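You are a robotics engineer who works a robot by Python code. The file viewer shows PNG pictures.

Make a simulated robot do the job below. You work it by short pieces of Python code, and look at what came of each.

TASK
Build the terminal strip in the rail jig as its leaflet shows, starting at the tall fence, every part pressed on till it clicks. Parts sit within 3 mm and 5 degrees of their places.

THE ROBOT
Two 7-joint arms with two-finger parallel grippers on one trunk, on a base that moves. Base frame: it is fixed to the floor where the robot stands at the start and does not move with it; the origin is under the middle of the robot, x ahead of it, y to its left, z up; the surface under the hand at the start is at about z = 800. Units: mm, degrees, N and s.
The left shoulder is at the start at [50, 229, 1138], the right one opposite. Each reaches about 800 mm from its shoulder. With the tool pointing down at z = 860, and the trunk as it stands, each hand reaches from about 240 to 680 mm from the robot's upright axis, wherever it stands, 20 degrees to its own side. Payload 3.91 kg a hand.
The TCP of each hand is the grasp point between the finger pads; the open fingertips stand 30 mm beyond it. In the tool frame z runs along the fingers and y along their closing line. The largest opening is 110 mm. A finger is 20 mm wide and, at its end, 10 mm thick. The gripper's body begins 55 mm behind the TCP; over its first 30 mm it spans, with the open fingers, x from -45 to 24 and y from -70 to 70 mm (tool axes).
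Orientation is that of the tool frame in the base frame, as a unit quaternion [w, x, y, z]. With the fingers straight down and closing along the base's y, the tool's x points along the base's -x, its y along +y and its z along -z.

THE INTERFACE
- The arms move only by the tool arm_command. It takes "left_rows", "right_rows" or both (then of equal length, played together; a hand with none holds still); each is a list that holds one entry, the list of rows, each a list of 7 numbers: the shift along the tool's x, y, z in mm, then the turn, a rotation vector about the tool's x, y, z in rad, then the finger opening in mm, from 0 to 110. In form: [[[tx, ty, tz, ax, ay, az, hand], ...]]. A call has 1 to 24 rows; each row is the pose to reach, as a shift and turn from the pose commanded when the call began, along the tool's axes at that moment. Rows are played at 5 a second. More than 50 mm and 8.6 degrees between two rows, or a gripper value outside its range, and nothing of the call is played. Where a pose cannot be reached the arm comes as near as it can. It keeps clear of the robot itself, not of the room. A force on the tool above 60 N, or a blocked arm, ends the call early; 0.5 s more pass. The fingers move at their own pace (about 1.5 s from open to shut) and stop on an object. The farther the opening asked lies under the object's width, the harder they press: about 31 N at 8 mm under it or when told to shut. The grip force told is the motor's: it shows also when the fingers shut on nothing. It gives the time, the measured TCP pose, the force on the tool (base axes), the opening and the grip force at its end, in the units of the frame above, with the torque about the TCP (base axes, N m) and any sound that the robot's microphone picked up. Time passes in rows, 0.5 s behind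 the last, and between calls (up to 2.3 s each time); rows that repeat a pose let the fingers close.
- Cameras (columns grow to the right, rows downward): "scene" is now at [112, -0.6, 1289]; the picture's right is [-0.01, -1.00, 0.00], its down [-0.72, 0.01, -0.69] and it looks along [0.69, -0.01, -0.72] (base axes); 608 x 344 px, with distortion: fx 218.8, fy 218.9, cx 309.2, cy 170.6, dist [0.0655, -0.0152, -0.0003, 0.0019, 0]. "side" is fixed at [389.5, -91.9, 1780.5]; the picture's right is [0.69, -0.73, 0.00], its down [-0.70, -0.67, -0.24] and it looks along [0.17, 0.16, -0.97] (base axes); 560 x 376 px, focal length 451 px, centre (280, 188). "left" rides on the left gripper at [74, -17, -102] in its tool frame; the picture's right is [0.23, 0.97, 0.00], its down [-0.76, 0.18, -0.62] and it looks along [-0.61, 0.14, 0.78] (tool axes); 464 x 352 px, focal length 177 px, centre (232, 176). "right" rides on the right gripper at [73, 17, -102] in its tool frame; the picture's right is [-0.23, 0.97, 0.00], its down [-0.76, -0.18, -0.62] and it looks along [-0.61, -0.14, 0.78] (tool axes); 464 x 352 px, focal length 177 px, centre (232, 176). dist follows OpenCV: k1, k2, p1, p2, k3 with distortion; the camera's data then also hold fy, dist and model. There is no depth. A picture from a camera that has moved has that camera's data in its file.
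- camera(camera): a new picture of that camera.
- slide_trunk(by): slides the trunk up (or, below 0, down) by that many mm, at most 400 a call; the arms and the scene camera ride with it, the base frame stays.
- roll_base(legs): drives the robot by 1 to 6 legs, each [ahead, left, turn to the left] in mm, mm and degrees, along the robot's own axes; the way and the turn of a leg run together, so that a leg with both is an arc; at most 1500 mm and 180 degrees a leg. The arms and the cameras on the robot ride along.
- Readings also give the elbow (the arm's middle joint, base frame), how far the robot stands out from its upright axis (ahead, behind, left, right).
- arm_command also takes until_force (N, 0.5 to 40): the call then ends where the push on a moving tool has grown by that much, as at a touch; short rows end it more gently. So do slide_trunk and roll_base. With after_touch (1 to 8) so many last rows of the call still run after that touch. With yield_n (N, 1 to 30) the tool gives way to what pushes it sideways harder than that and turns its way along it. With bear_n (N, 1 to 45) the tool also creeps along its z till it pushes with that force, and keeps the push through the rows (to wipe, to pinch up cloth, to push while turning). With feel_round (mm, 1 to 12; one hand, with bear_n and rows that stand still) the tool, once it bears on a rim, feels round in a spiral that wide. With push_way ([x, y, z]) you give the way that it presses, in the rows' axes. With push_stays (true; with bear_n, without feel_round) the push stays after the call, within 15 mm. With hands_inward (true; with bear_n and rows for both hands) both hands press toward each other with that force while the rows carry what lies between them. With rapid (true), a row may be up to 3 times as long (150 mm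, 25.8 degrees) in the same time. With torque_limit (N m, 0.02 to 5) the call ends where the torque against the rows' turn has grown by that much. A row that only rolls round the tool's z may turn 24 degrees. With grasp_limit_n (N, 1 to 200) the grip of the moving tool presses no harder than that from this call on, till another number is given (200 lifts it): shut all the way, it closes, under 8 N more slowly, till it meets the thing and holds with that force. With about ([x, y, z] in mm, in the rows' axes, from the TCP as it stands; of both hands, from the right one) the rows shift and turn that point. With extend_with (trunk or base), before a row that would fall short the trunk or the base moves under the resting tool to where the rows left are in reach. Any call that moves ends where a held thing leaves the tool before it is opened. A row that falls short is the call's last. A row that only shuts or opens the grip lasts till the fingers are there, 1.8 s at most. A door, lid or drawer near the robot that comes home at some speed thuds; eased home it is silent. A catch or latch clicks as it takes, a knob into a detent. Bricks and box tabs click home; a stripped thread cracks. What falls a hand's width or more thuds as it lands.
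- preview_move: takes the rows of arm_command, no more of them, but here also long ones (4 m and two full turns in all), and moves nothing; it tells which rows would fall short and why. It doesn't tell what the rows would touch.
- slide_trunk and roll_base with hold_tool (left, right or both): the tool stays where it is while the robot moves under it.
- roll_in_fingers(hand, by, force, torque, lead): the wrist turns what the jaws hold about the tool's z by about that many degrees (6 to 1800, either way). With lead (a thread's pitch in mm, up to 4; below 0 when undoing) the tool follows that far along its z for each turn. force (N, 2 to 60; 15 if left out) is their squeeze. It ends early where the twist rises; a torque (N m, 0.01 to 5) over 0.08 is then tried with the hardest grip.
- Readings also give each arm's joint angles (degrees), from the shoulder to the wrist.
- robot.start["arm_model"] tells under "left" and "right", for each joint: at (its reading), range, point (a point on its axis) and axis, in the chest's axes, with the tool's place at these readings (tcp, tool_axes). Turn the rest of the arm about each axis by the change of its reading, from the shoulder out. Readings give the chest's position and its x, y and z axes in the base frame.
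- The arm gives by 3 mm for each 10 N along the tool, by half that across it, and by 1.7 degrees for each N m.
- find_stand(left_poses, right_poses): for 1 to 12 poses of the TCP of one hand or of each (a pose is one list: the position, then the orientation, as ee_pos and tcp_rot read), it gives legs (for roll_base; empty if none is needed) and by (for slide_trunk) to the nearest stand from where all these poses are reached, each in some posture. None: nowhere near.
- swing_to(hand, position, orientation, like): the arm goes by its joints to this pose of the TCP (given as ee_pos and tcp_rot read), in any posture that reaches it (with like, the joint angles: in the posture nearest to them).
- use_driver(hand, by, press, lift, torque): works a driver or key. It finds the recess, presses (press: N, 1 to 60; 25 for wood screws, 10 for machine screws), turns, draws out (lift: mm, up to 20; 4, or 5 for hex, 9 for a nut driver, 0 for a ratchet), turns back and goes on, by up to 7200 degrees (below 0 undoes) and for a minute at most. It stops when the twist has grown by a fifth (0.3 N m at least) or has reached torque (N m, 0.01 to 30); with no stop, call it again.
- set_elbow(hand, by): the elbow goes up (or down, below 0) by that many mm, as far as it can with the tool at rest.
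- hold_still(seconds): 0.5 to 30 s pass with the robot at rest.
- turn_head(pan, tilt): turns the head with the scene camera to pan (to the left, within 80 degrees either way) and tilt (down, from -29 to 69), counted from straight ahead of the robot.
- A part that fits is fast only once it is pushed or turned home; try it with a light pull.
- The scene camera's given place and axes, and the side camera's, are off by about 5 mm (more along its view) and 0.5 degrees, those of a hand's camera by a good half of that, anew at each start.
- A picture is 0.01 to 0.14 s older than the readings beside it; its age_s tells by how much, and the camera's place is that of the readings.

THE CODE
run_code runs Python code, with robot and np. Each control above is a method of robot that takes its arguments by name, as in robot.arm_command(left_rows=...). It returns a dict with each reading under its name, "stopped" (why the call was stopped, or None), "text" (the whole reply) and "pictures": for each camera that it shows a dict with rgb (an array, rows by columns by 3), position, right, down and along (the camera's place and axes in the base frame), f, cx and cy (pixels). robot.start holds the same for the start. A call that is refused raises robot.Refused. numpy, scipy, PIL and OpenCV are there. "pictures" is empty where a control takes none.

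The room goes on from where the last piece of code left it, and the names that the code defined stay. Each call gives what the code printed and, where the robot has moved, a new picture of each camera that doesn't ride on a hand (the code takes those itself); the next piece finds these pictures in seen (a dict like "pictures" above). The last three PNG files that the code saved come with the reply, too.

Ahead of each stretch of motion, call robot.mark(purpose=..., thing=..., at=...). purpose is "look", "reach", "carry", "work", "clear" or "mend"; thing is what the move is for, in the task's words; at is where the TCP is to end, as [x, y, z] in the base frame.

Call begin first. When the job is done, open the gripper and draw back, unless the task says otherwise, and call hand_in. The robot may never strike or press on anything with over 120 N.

Request:
begin()

```text
The code runs in /workdir/runs/start0.
time: 0.0
left_ee_pos: [352.3, 222.5, 1125.1]
left_tcp_rot: [0.0, -0.001, 1.0, 0.0]
left_contact_force: [0.7, -0.3, -1.0]
left_wrist_torque: [-0.03, 0.0, 0.04]
left_grip_width: 110.1
left_grasp_force: 0.1
left_joint angles: [-23.7, 133.0, 45.9, 117.6, 130.5, -83.6, 51.1]
left_elbow: [151.6, 448.4, 1335.6]
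right_ee_pos: [396.8, -125.4, 1142.8]
right_tcp_rot: [0.0, 0.0, 1.0, 0.0]
right_contact_force: [0.4, 0.5, -0.9]
right_wrist_torque: [-0.03, 0.0, 0.02]
right_grip_width: 110.1
right_grasp_force: 0.0
right_joint angles: [101.8, 32.8, -67.6, 102.8, -72.4, 115.2, -104.1]
right_elbow: [315.1, -382.6, 1200.1]
trunk travel left (down, up): [-358.0, 145.0]
robot x, y, heading: [2.8, 1.8, 0.1]
stands out: [442.0, 295.0, 518.0, 449.0]
chest position: [0.3, 0.4, 1138.3]
chest axes: [[1.0, 0.0, 0.0], [0.0, 1.0, 0.0], [0.0, 0.0, 1.0]]
head pan, tilt: [-0.4, 46.4]
at 0 s; pictures: scene, side
```

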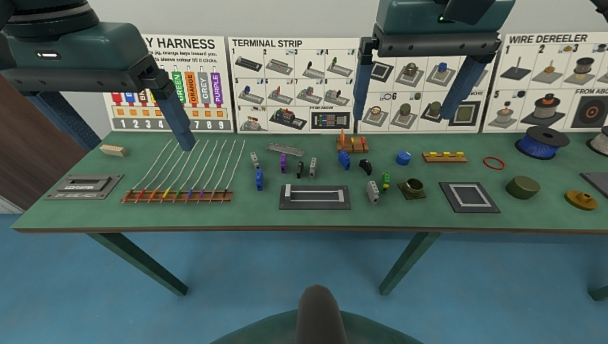

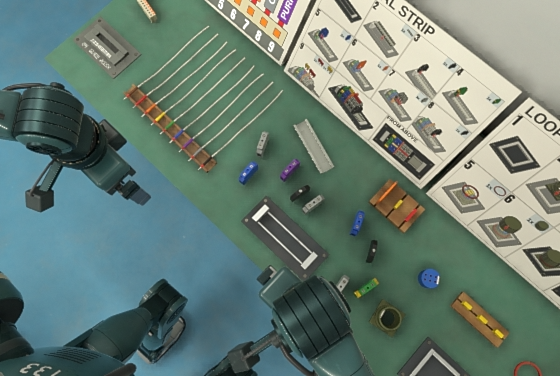

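```python
from PIL import Image
import cv2, json
print(robot.start.keys())
def save(p,name,crop=None,s=3):
    im=p['rgb'] if isinstance(p,dict) else p
    if crop: im=im[crop[1]:crop[3],crop[0]:crop[2]]
    im=cv2.resize(im,None,fx=s,fy=s,interpolation=cv2.INTER_CUBIC)
    Image.fromarray(im).save(name)
P={}
for c in ['scene','side','left','right']:
    r=robot.camera(camera=c)
    P[c]=r['pictures'][c]
    print(c,{k:v for k,v in P[c].items() if k!='rgb'})
save(P['scene'],'a.png',(220,25,380,140),8)
save(P['side'],'b.png',(270,0,510,200),5)
save(np.hstack([P['left']['rgb'],P['right']['rgb']]),'c.png',None,2)
print(robot.start['arm_model'])
```

```text
dict_keys(['stopped', 'text', 'time', 'left_ee_pos', 'left_tcp_rot', 'left_contact_force', 'left_wrist_torque', 'left_grip_width', 'left_grasp_force', 'left_joint angles', 'left_elbow', 'right_ee_pos', 'right_tcp_rot', 'right_contact_force', 'right_wrist_torque', 'right_grip_width', 'right_grasp_force', 'right_joint angles', 'right_elbow', 'trunk travel left (down, up)', 'robot x, y, heading', 'stands out', 'chest position', 'chest axes', 'head pan, tilt', 'pictures', 'arm_model'])
scene {'position': array([ 1.120e+02, -6.000e-01,  1.289e+03]), 'right': array([-0.0075, -1.    ,  0.    ]), 'down': array([-0.7239,  0.0055, -0.6899]), 'along': array([ 0.6899, -0.0052, -0.7239]), 'f': 218.8, 'cx': 309.2, 'cy': 170.6, 'fy': 218.9, 'dist': array([ 0.0655, -0.0152, -0.0003,  0.0019,  0.    ]), 'model': 'radial', 'age_s': 0.029}
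side {'position': array([ 389.5,  -91.9, 1780.5]), 'right': array([ 0.6877, -0.726 ,  0.    ]), 'down': array([-0.7049, -0.6678, -0.2393]), 'along': array([ 0.1737,  0.1646, -0.971 ]), 'f': 450.8, 'cx': 280.0, 'cy': 188.0, 'age_s': 0.029}
left {'position': array([ 279.4,  204.7, 1227.3]), 'right': array([-0.2286,  0.9736, -0.001 ]), 'down': array([0.7609, 0.1792, 0.6236]), 'along': array([ 0.6073,  0.1418, -0.7817]), 'f': 177.2, 'cx': 232.0, 'cy': 176.0, 'age_s': 0.036}
right {'position': array([ 323.8, -106.6, 1245.4]), 'right': array([2.272e-01, 9.739e-01, 6.000e-04]), 'down': array([ 0.7623, -0.1782,  0.6222]), 'along': array([ 0.6061, -0.1409, -0.7828]), 'f': 177.2, 'cx': 232.0, 'cy': 176.0, 'age_s': 0.024}
{'left': {'at': [-23.75, 132.96, 45.94, 117.57, 130.51, -83.63, 51.14], 'range': [[-66.0, 170.0], [-23.0, 147.0], [-147.0, 147.0], [2.0, 144.0], [-164.0, 164.0], [-115.0, 115.0], [-172.0, 172.0]], 'point': [[50.0, 164.6, 0.0], [50.0, 229.0, 0.0], [75.5, 297.1, 58.0], [152.0, 446.1, 197.4], [224.8, 380.3, 199.7], [352.2, 222.6, 177.2], [352.3, 222.6, 122.2]], 'axis': [[0.0, -1.0, 0.0], [0.9153, 0.0, -0.4027], [-0.2745, -0.7318, -0.6238], [0.4528, 0.474, -0.7552], [-0.6249, 0.7728, 0.1104], [-0.7776, -0.6287, -0.0006], [-0.0009, 0.0001, 1.0]], 'slides': [False, False, False, False, False, False, False], 'tcp': [352.4, 222.6, -12.8], 'tool_axes': [[-1.0, -0.0017, -0.0009], [-0.0017, 1.0, -0.0001], [0.0009, -0.0001, -1.0]]}, 'right': {'at': [101.85, 32.82, -67.63, 102.79, -72.37, 115.16, -104.06], 'range': [[-66.0, 170.0], [-23.0, 147.0], [-147.0, 147.0], [2.0, 144.0], [-164.0, 164.0], [-115.0, 115.0], [-172.0, 172.0]], 'point': [[50.0, -164.6, 0.0], [50.0, -229.0, 0.0], [126.5, -279.4, 16.0], [313.2, -381.5, 63.0], [352.2, -304.3, 109.3], [397.1, -125.2, 196.1], [397.1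, -125.2, 141.1]], 'axis': [[0.0, -1.0, 0.0], [0.2053, 0.0, -0.9787], [0.8225, -0.542, 0.1726], [-0.3917, -0.3198, 0.8627], [0.2201, 0.8779, 0.4253], [-0.9701, 0.2429, 0.0006], [-0.0006, 0.0003, -1.0]], 'slides': [False, False, False, False, False, False, False], 'tcp': [397.0, -125.2, 6.1], 'tool_axes': [[-1.0, -0.0001, 0.0006], [-0.0001, 1.0, 0.0003], [-0.0006, 0.0003, -1.0]]}}
at 0 s; pictures: a.png, b.png, c.png
```

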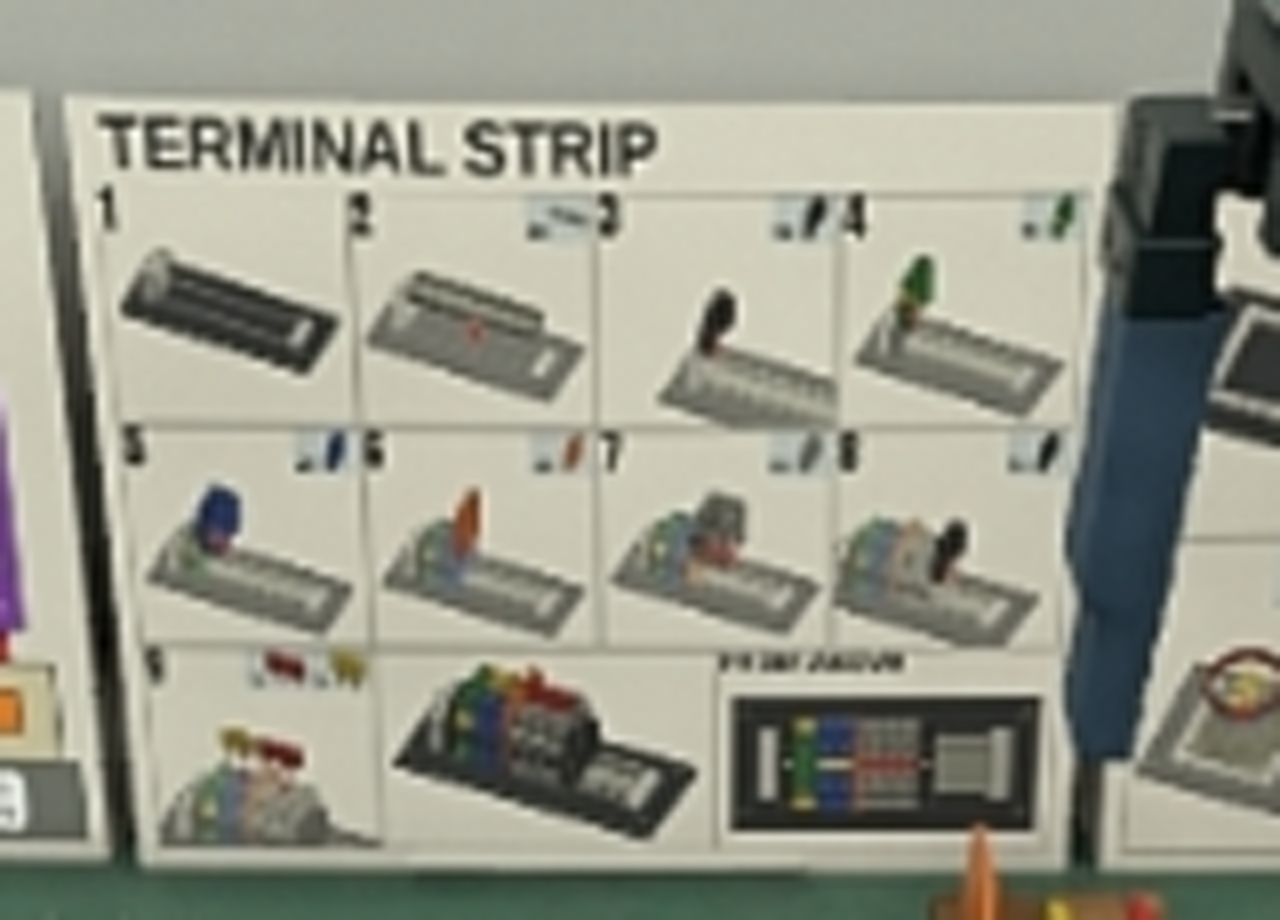

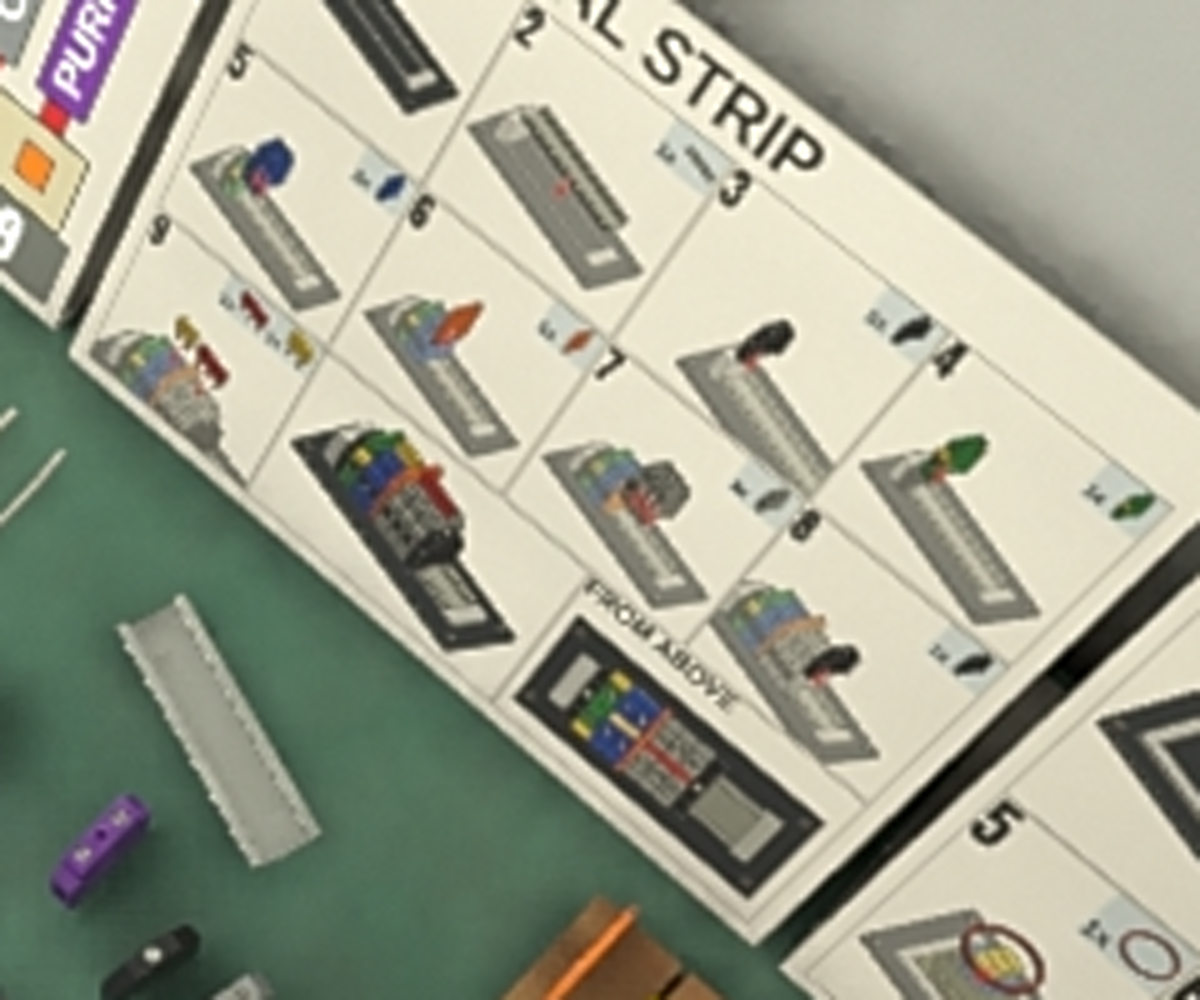

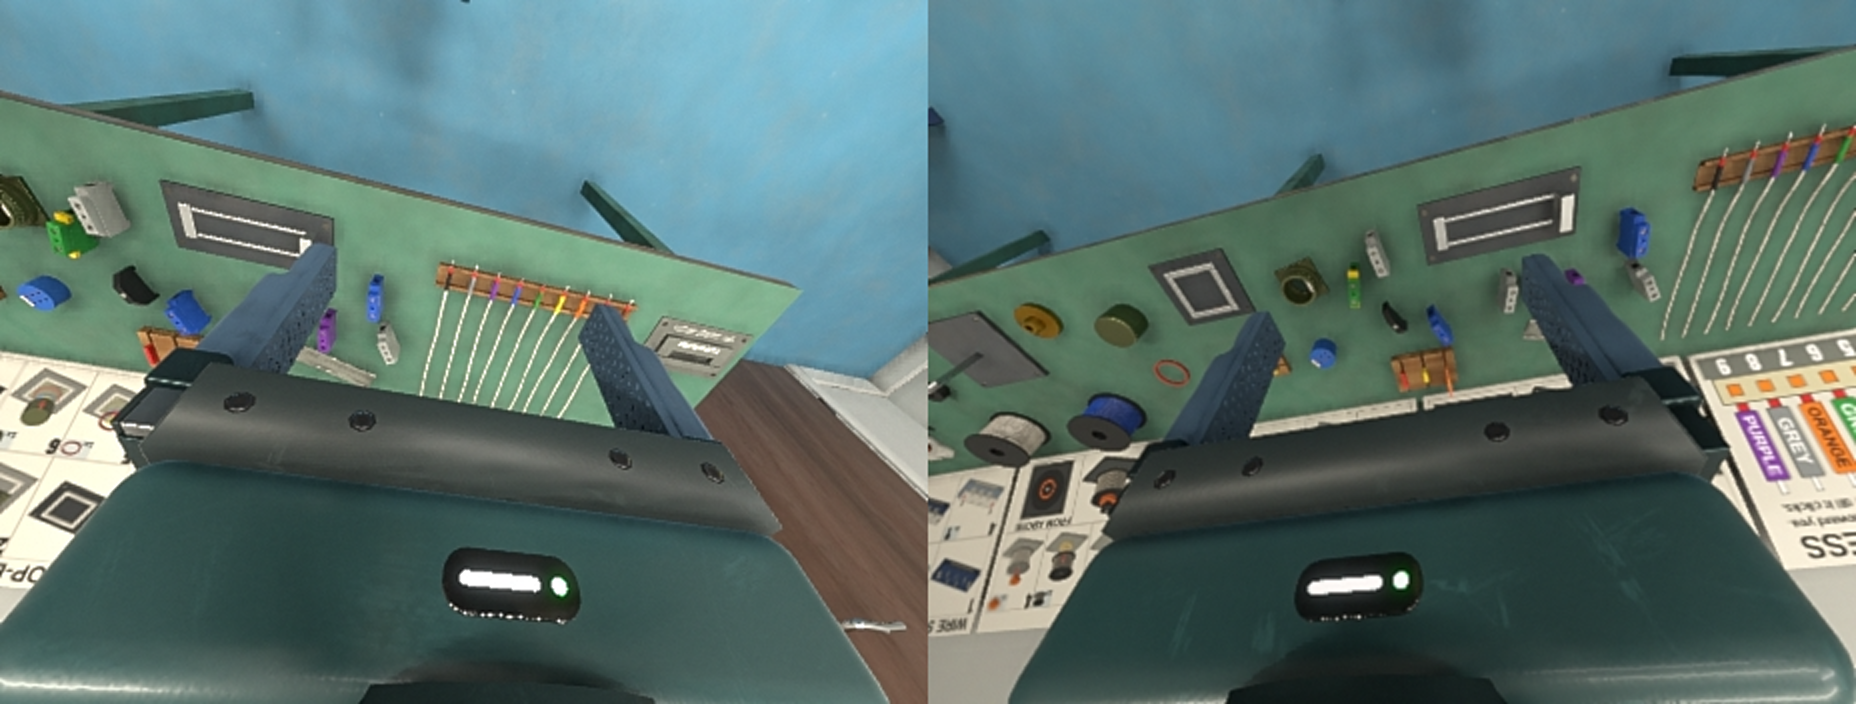

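```python
from scipy.spatial.transform import Rotation as Rot
def camR(p): return np.array([p['right'],p['down'],p['along']])
def proj(p,X):
    X=np.asarray(X,float); d=(X-p['position'])@camR(p).T
    x=d[...,0]/d[...,2]; y=d[...,1]/d[...,2]
    if 'dist' in p:
        k1,k2,p1,p2,k3=p['dist']; r2=x*x+y*y; g=1+k1*r2+k2*r2**2+k3*r2**3
        x,y=x*g+2*p1*x*y+p2*(r2+2*x*x), y*g+p1*(r2+2*y*y)+2*p2*x*y
    return np.stack([p['f']*x+p['cx'],p.get('fy',p['f'])*y+p['cy']],-1)
def ray(p,uv):
    x=(uv[0]-p['cx'])/p['f']; y=(uv[1]-p['cy'])/p.get('fy',p['f'])
    if 'dist' in p:
        K=np.array([[p['f'],0,p['cx']],[0,p['fy'],p['cy']],[0,0,1]])
        x,y=cv2.undistortPoints(np.array([[uv]],float),K,np.array(p['dist']))[0,0]
    d=np.array([x,y,1])@camR(p); return d/np.linalg.norm(d)
def bp(p,uv,z):
    d=ray(p,uv); return p['position']+d*(z-p['position'][2])/d[2]
def tri(obs):
    A=np.zeros((3,3));b=np.zeros(3)
    for p,uv in obs:
        d=ray(p,uv); M=np.eye(3)-np.outer(d,d); A+=M; b+=M@p['position']
    X=np.linalg.solve(A,b); return X,[np.round(proj(p,X)-uv,1) for p,uv in obs]
def ortho(p,z,xr,yr,s=4,grid=20):
    xs=np.arange(xr[1],xr[0],-1/s); ys=np.arange(yr[1],yr[0],-1/s)
    X=np.stack(list(np.meshgrid(xs,ys,indexing='ij'))+[np.full((len(xs),len(ys)),z)],-1)
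    uv=proj(p,X).astype(np.float32)
    im=cv2.remap(p['rgb'],uv[...,0],uv[...,1],cv2.INTER_CUBIC)
    if grid:
        for x in range(int(np.ceil(xr[0]/grid))*grid,int(xr[1])+1,grid):
            r=int((xr[1]-x)*s); cv2.putText(im,str(x),(0,r+4),0,0.4,(255,255,0),1)
            for y in range(int(np.ceil(yr[0]/grid))*grid,int(yr[1])+1,grid):
                c=int((yr[1]-y)*s); cv2.drawMarker(im,(c,r),(255,0,255),cv2.MARKER_CROSS,5,1)
        for y in range(int(np.ceil(yr[0]/grid))*grid,int(yr[1])+1,grid):
            c=int((yr[1]-y)*s); cv2.putText(im,str(y),(c-10,10),0,0.4,(255,255,0),1)
    return im
def zoom(p,crop,s=8,step=10):
    im=p['rgb'][crop[1]:crop[3],crop[0]:crop[2]]
    im=cv2.resize(im,None,fx=s,fy=s,interpolation=cv2.INTER_CUBIC)
    for u in range(-(-crop[0]//step)*step,crop[2],step):
        c=int((u-crop[0]+.5)*s); cv2.putText(im,str(u),(c-10,12),0,0.4,(255,255,0),1)
        for v in range(-(-crop[1]//step)*step,crop[3],step):
            r=int((v-crop[1]+.5)*s); cv2.drawMarker(im,(c,r),(255,0,255),cv2.MARKER_CROSS,4,1)
    for v in range(-(-crop[1]//step)*step,crop[3],step):
        r=int((v-crop[1]+.5)*s); cv2.putText(im,str(v),(0,r+4),0,0.4,(255,255,0),1)
    return im
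def sv(im,n): Image.fromarray(im).save(n)
sv(zoom(P['scene'],(240,120,410,220),9),'a.png')
sv(zoom(P['side'],(225,110,435,305),7),'b.png')
sv(zoom(P['right'],(200,75,380,205),8),'c.png')
```

```text
at 0 s; pictures: a.png, b.png, c.png
```

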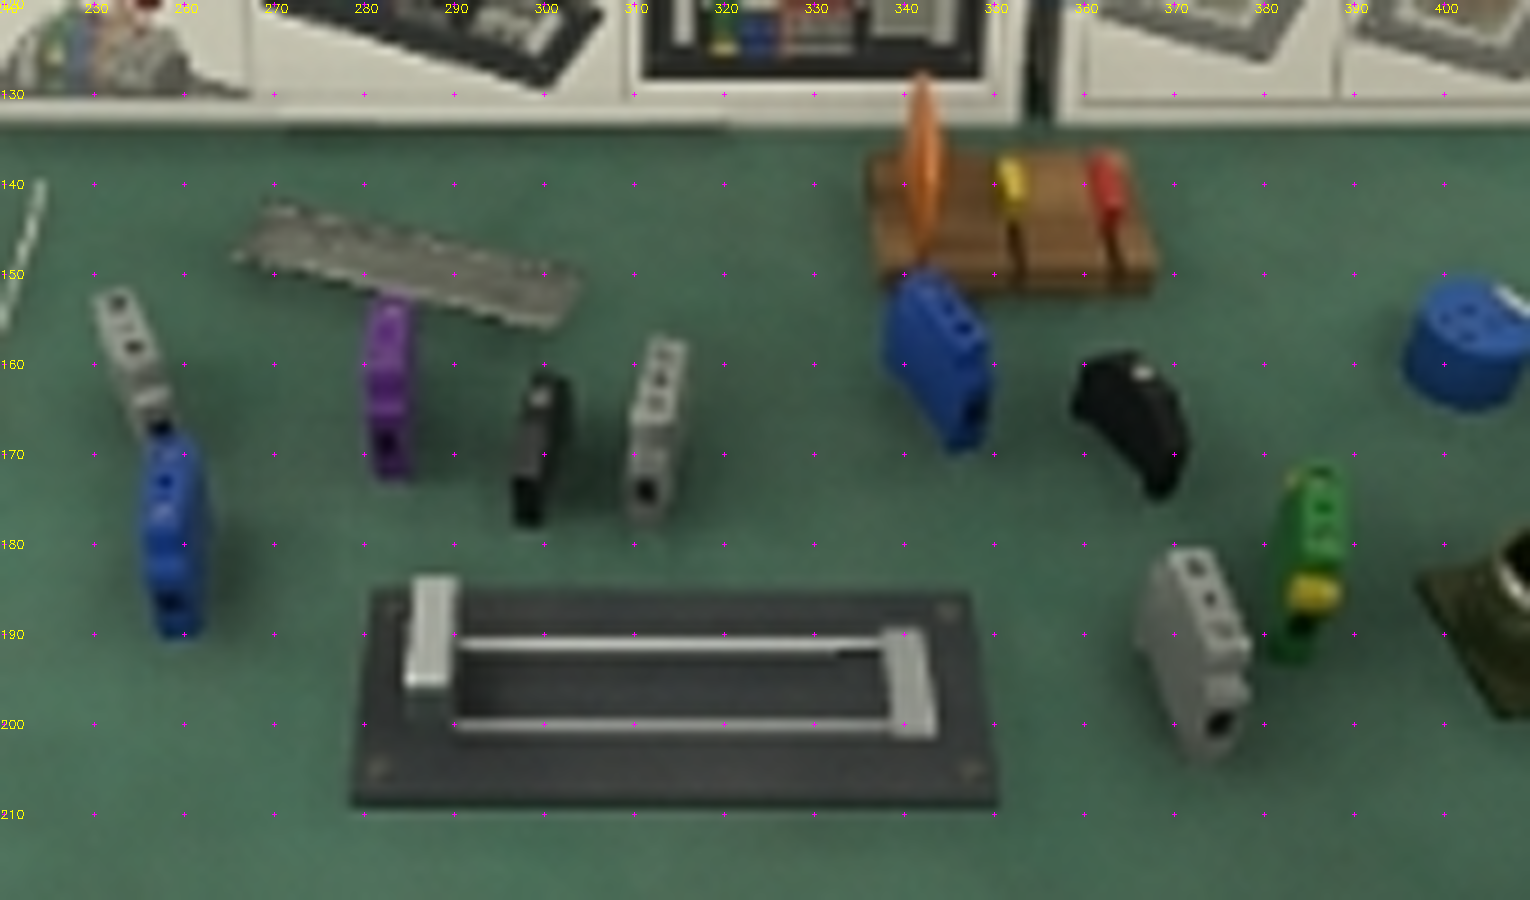

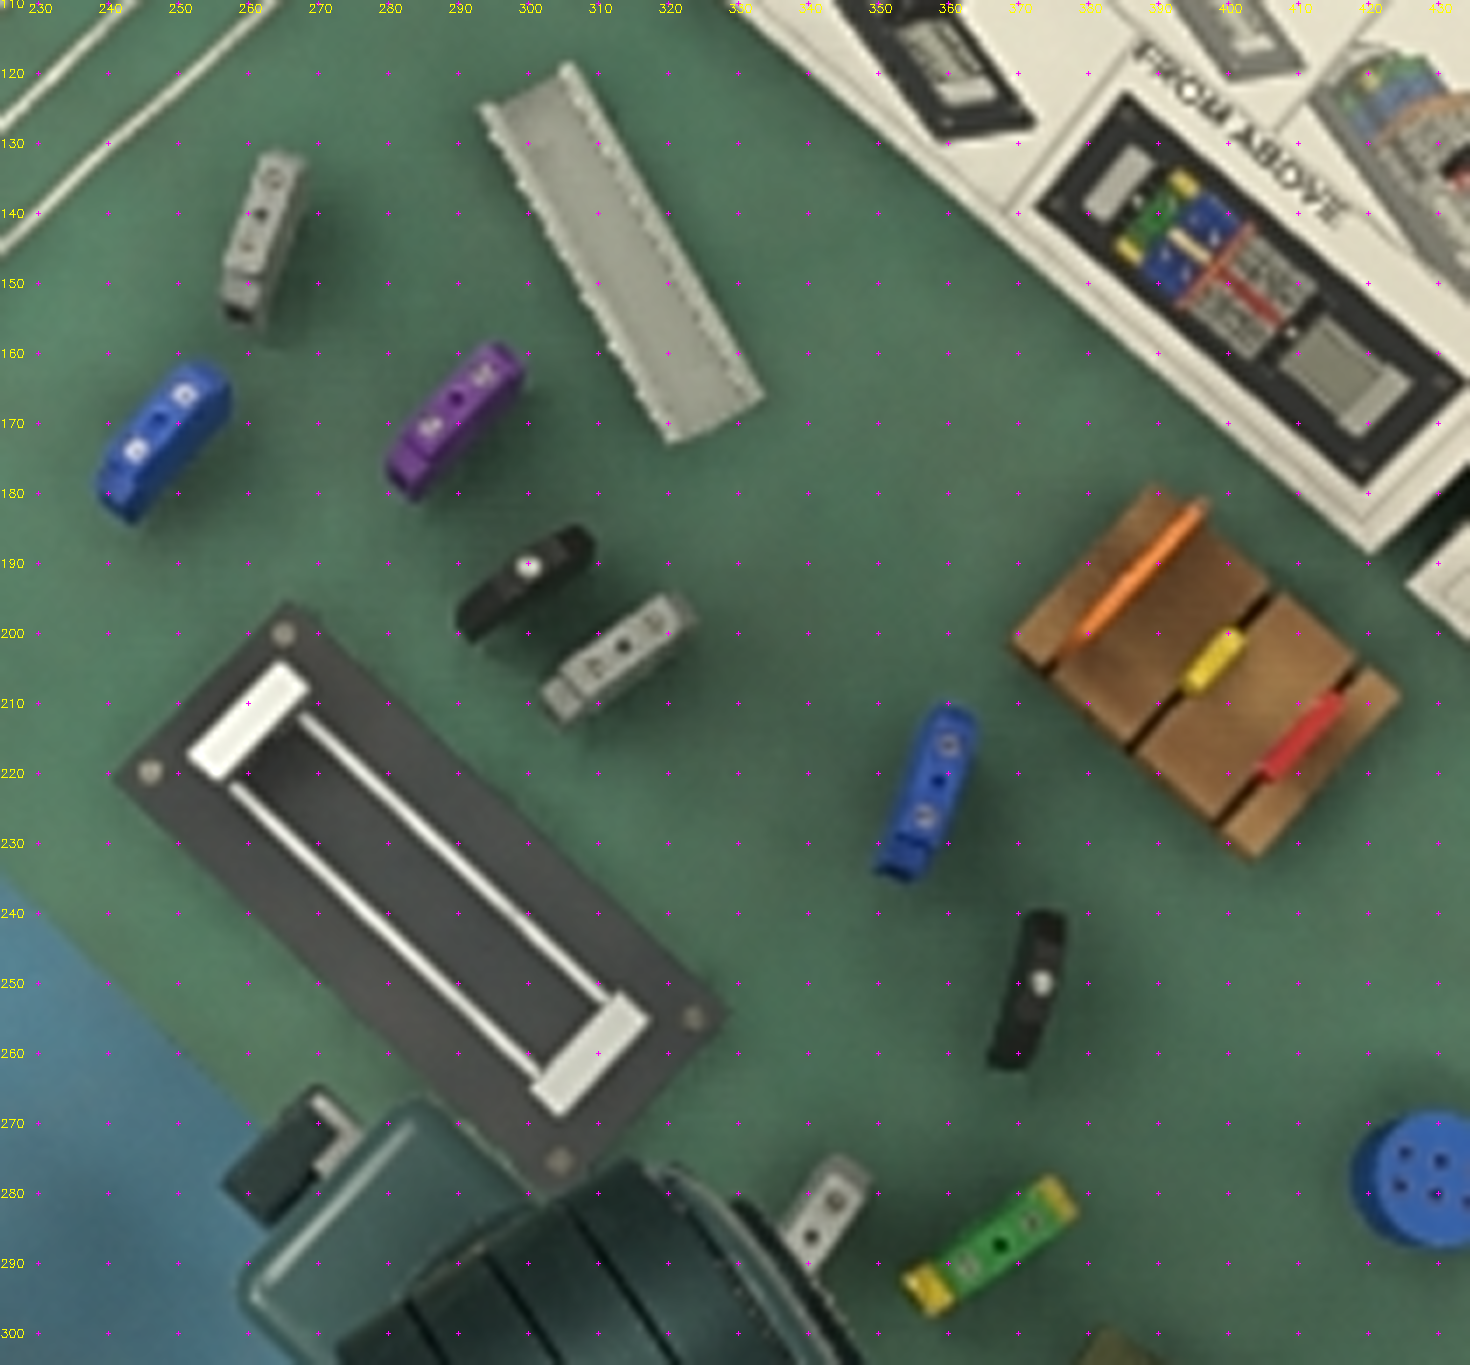

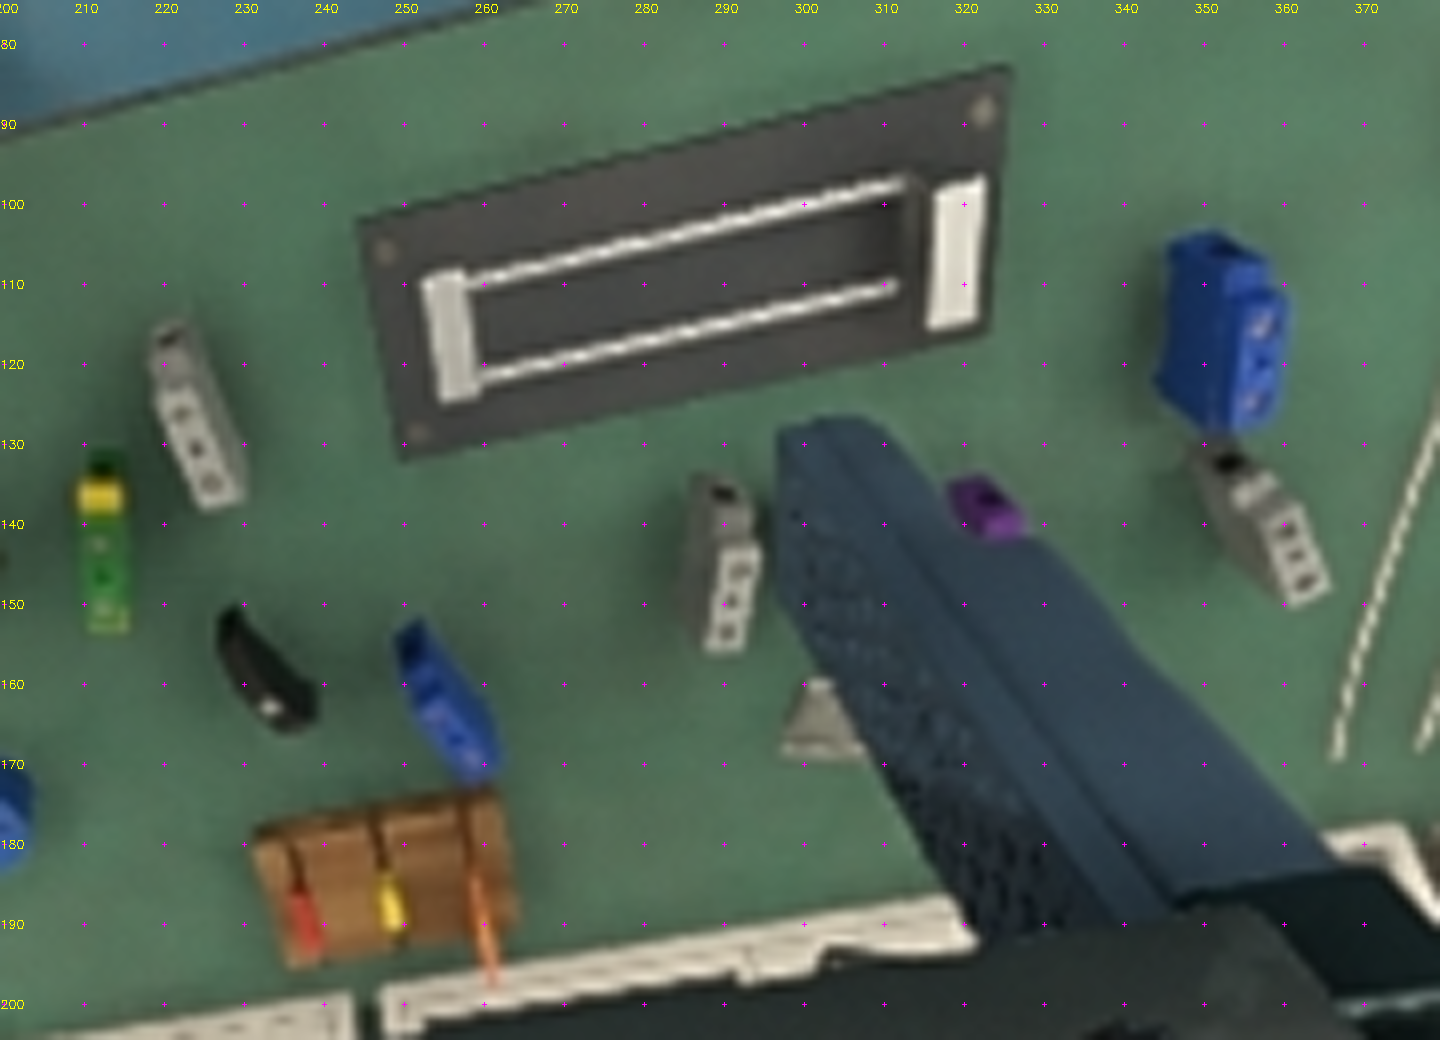

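```python
def zs(x,y): return np.array([240+x/9,120+y/9])
def zd(x,y): return np.array([225+x/7,110+y/7])
def zr(x,y): return np.array([200+x/8,75+y/8])
S,D,R_=P['scene'],P['side'],P['right']
pts={'scrNL':[(S,zs(378,768)),(D,zd(150,771)),(R_,zr(983,110))],
'scrFL':[(S,zs(392,609)),(D,zd(283,633))],
'scrFR':[(S,zs(947,610)),(D,zd(694,1017)),(R_,zr(418,432))],
'scrNR':[(S,zs(972,769)),(D,zd(560,1161)),(R_,zr(385,250))],
'grey2':[(S,zs(660,379)),(D,zd(624,646)),(R_,zr(732,601))],
'grey1':[(S,zs(126,325)),(D,zd(261,214)),(R_,zr(1296,555))],
'grey3':[(S,zs(1210,598)),(D,zd(811,1237)),(R_,zr(196,448))],
'green':[(S,zs(1324,506)),(D,zd(1000,1245)),(R_,zr(102,576))],
'blue1':[(S,zs(165,482)),(D,zd(160,420)),(R_,zr(1262,362))],
'blue2':[(S,zs(948,306)),(D,zd(938,780))],
'black1':[(S,zs(541,397)),(D,zd(529,566))],
'black2':[(S,zs(1143,372)),(D,zd(1042,982)),(R_,zr(270,707))],
'tallFL':[(S,zs(414,577)),(D,zd(281,661)),(R_,zr(977,323))],
'tallNR':[(S,zs(451,686)),(D,zd(217,781)),(R_,zr(935,188))],
'lowFR':[(S,zs(922,628)),(D,zd(650,1020)),(R_,zr(440,404))],
'lowNL':[(S,zs(893,736)),(D,zd(531,1089)),(R_,zr(464,269))],
'railFL':[(S,zs(270,200)),(D,zd(570,60))],
'railNL':[(S,zs(232,257)),(D,zd(477,107))],
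'railFR':[(S,zs(583,277)),(D,zd(766,396)),(R_,zr(782,753))],
'railNR':[(S,zs(555,330)),(D,zd(669,444))],
'leafBR':[(S,zs(1026,124)),(D,zd(1371,553)),(R_,zr(382,988))],
'yellow':[(S,zs(1013,176)),(D,zd(1215,660)),(R_,zr(391,908))],
'red':[(S,zs(1108,185)),(D,zd(1302,736)),(R_,zr(306,925))],
}
for k,v in pts.items():
    X,e=tri(v); print(k,X.round(1),e)
sv(ortho(D,800,(440,780),(-240,200),3),'a.png')
sv(zoom(P['left'],(10,80,210,205),8),'b.png')
```

```text
scrNL [463.8  77.2 788. ] [array([-1.9, -1.6]), array([1.4, 0.3]), array([-1.4, -2.2])]
scrFL [523.6  76.5 785.4] [array([-1.4, -0.2]), array([1.3, 1.4])]
scrFR [ 523.4 -101.8  791.2] [array([-2.6, -1.8]), array([1.4, 1.1]), array([-1.7, -1.9])]
scrNR [ 462.7 -101.9  788.7] [array([-2.9, -1.9]), array([1.7, 1.2]), array([-1.7, -2.2])]
grey2 [586.3 -10.2 835.1] [array([-2.1, -1.6]), array([1.4, 1.1]), array([-1.3, -1.6])]
grey1 [611.2 168.4 835.6] [array([-1.3, -1.1]), array([1.2, 0.5]), array([-0.7, -1.4])]
grey3 [ 493.4 -170.   833.7] [array([-3.4, -2.1]), array([1.6, 1.5]), array([-2.1, -2.2])]
green [ 529.  -211.5  835. ] [array([-3.6, -2. ]), array([1.4, 1.7]), array([-2.2, -1.9])]
blue1 [541.2 145.3 833.2] [array([-1.4, -1.3]), array([1.1, 0.3]), array([-1.2, -1.6])]
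blue2 [ 619.6 -110.   832.3] [array([-2.1, -0.5]), array([1.7, 2.7])]
black1 [586.8  28.5 820.9] [array([-1.6, -0.3]), array([1.5, 1.8])]
black2 [ 597.1 -170.8  827.6] [array([-3.1, -1.8]), array([1.2, 1.6]), array([-2. , -1.6])]
tallFL [513.9  66.7 820.1] [array([-1.8, -1.8]), array([1.2, 0.2]), array([-1.6, -2.3])]
tallNR [473.4  54.2 816.4] [array([-2.2, -1.6]), array([1.6, 0.7]), array([-1.4, -2.2])]
lowFR [513.3 -92.6 794.6] [array([-2.5, -1.9]), array([1.6, 1. ]), array([-1.5, -2.2])]
lowNL [472.8 -79.4 791.9] [array([-2.6, -1.9]), array([1.4, 0.7]), array([-1.9, -2.2])]
railFL [731.7 141.2 788.9] [array([-1.5, -0.2]), array([1.7, 1.6])]
railNL [698.3 152.5 787.8] [array([-1.6, -0.2]), array([1.7, 1.6])]
railFR [688.5  16.9 791.8] [array([-1.9, -1.6]), array([1. , 0.9]), array([-1.4, -1.4])]
railNR [654.5  26.5 789.3] [array([-1.7, -0.3]), array([1.7, 2. ])]
leafBR [ 780.5 -161.5  794.1] [array([-3. , -1.6]), array([1.1, 2.1]), array([-1.9, -1.1])]
yellow [ 710.9 -145.4  820.2] [array([-2.4, -1.3]), array([1. , 1.6]), array([-1.4, -0.9])]
red [ 712.4 -181.3  816.6] [array([-2.7, -1.9]), array([1.4, 1.8]), array([-1.6, -1.6])]
at 0 s; pictures: a.png, b.png
```

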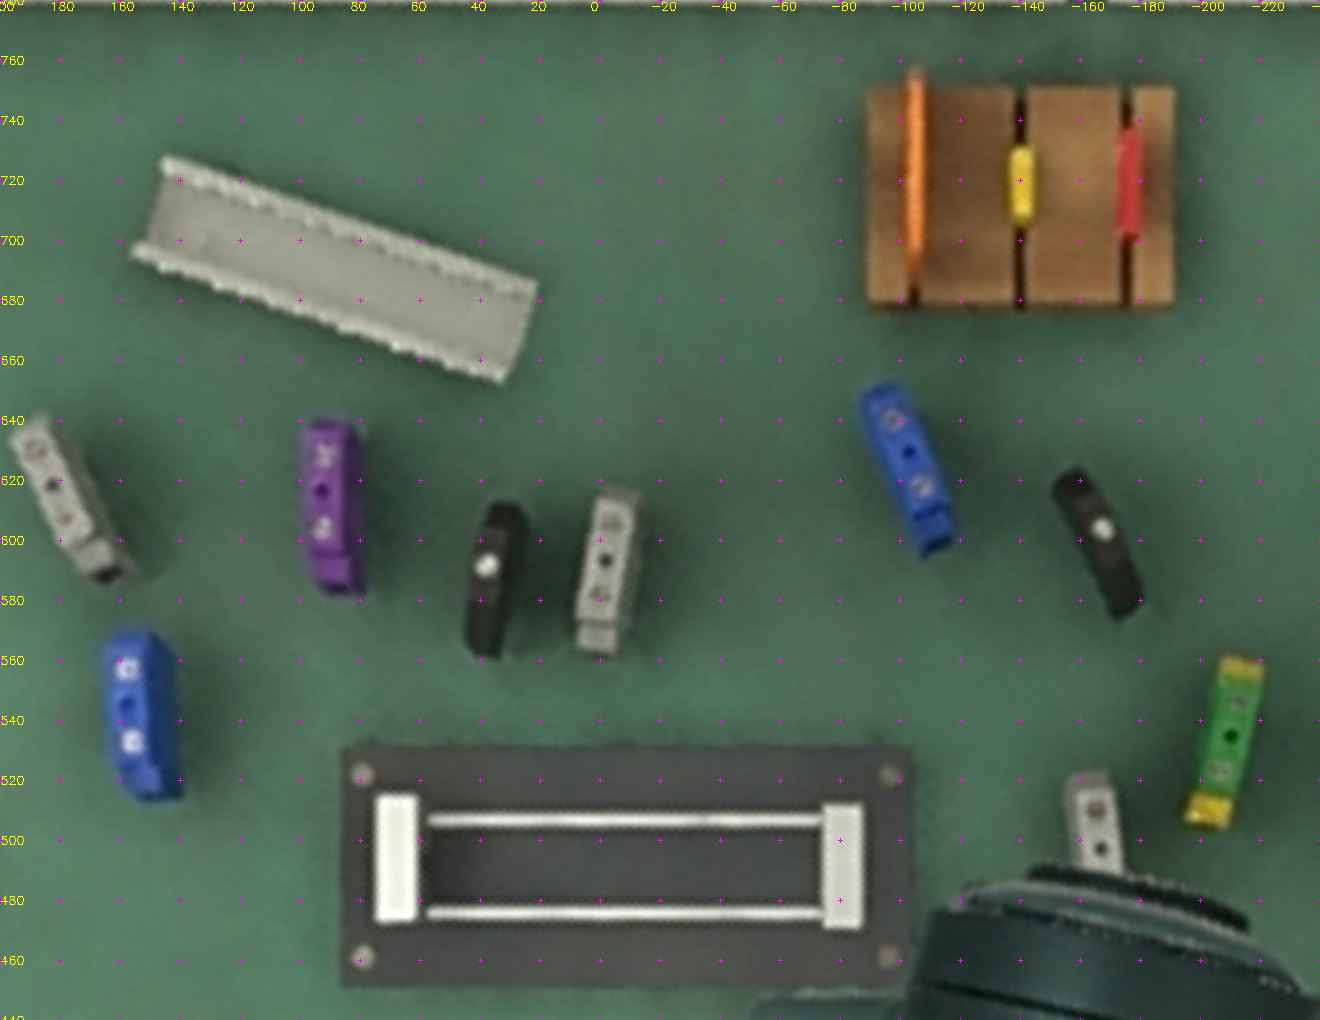

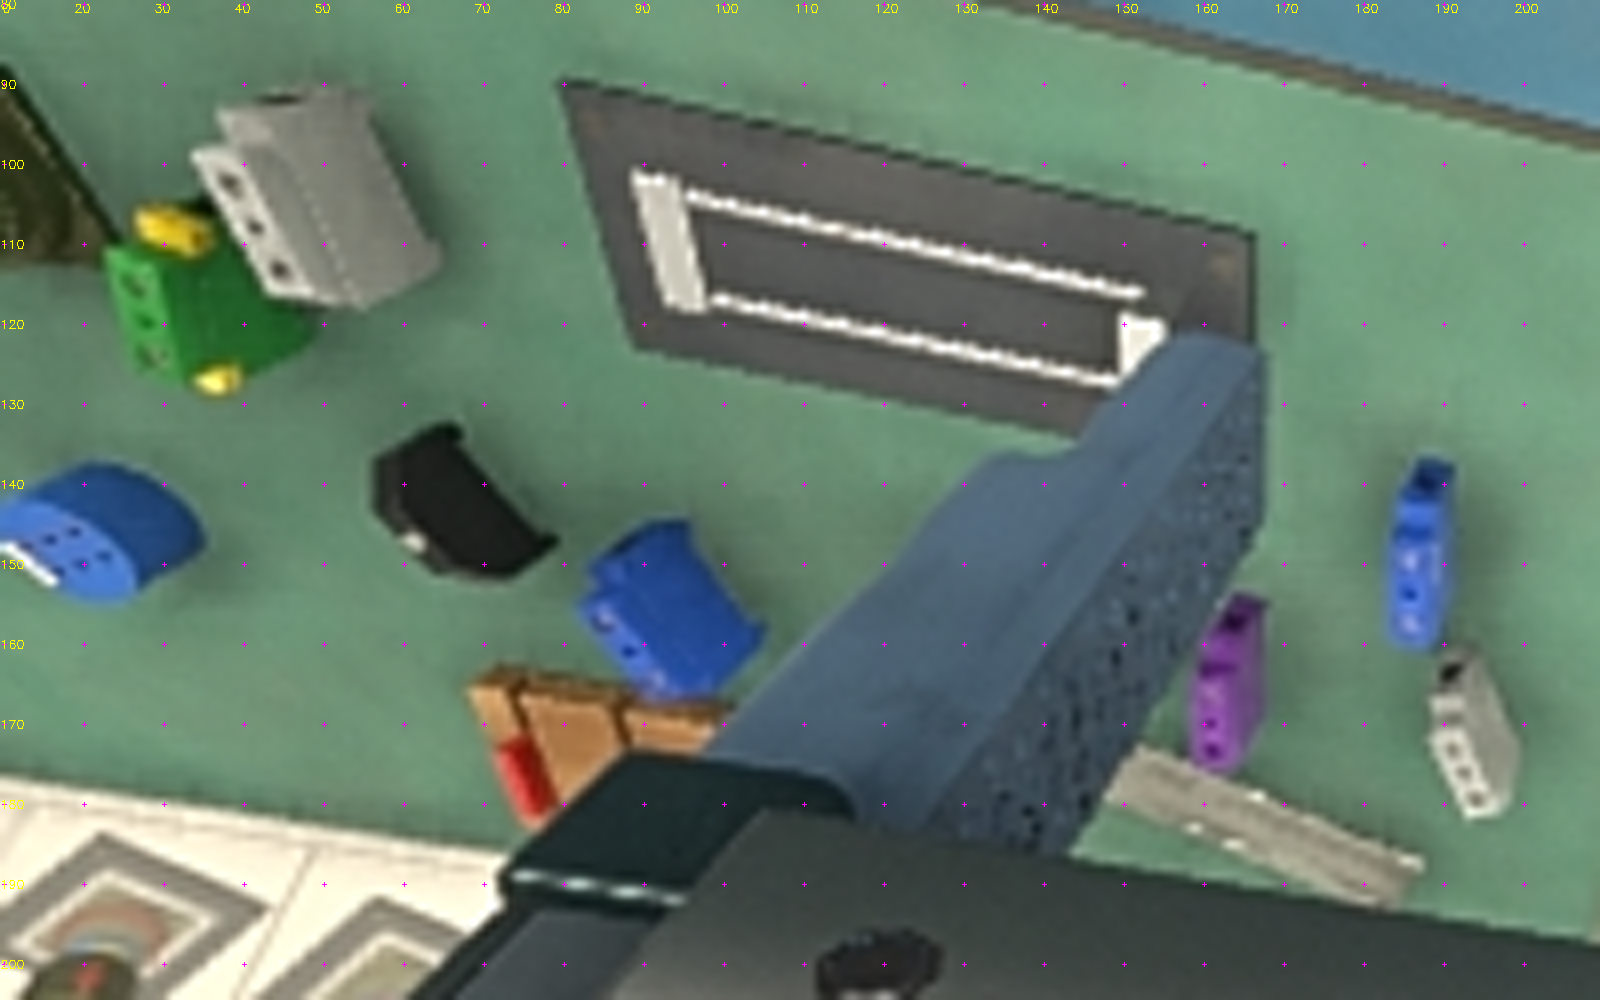

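```python
def zs2(x,y): return np.array([220+x/8,25+y/8])
def zd2(x,y): return np.array([270+x/5,0+y/5])
for k,v in {'BL':[(S,zs2(142,868)),(D,zd2(69,352))],'BR':[(S,zs2(1063,871)),(D,zd2(752,945))],
 'gridTR':[(S,zs2(1083,197)),(D,zd2(1172,508))],'grid2':[(S,zs2(348,192)),(D,zd2(532,3))],'grid3':[(S,zs2(595,193)),(D,zd2(741,168))]}.items():
    print(k,tri(v))
def planeview(p,O,U,V,ur,vr,s=4):
    us=np.arange(ur[0],ur[1],1/s); vs=np.arange(vr[1],vr[0],-1/s)
    X=O+us[None,:,None]*U+vs[:,None,None]*V
    uv=(proj(p,X)-0.5).astype(np.float32)
    return cv2.remap(p['rgb'],uv[...,0],uv[...,1],cv2.INTER_LANCZOS4)
def avg(c,n=8):
    ims=[robot.camera(camera=c)['pictures'][c] for _ in range(n)]
    p=dict(ims[-1]); p['rgb']=np.mean([i['rgb'] for i in ims],0).round().astype(np.uint8); return p
Da=avg('side'); Sa=avg('scene')
BL=tri([(S,zs2(142,868)),(D,zd2(69,352))])[0]; BR=tri([(S,zs2(1063,871)),(D,zd2(752,945))])[0]; T=tri([(S,zs2(595,193)),(D,zd2(741,168))])[0]
U=(BR-BL)/np.linalg.norm(BR-BL); V=T-BL; V-=U*(V@U); V/=np.linalg.norm(V); print(U,V)
sv(planeview(Da,BL,U,V,(-10,450),(-10,370),3.5),'a.png')
sv(planeview(Da,BL,U,V,(260,440),(0,110),8),'b.png')
sv(planeview(Da,BL,U,V,(0,270),(0,110),6),'c.png')
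print(robot.camera(camera='side')['text'])
```

```text
BL (array([787.79668006, 268.00834467, 785.12694192]), [array([-1.2, -0.2]), array([1.4, 1.1])])
BR (array([ 782.81200069, -163.01987236,  786.15650004]), [array([-1.8, -0.4]), array([1.7, 2.6])])
gridTR (array([ 916.96543969, -153.87165121, 1028.59354958]), [array([-1.9, -0.3]), array([2.1, 2.8])])
grid2 (array([ 916.29066157,  149.88439541, 1031.98981533]), [array([-1.4, -0.3]), array([1.7, 1.6])])
grid3 (array([ 915.8875567 ,   47.37428417, 1031.95698016]), [array([-1.3, -0.3]), array([1.6, 1.7])])
[-0.01156382 -0.99993028  0.00238844] [ 0.46854303 -0.00330834  0.88343448]
taken
at 0 s; pictures: a.png, b.png, c.png
```

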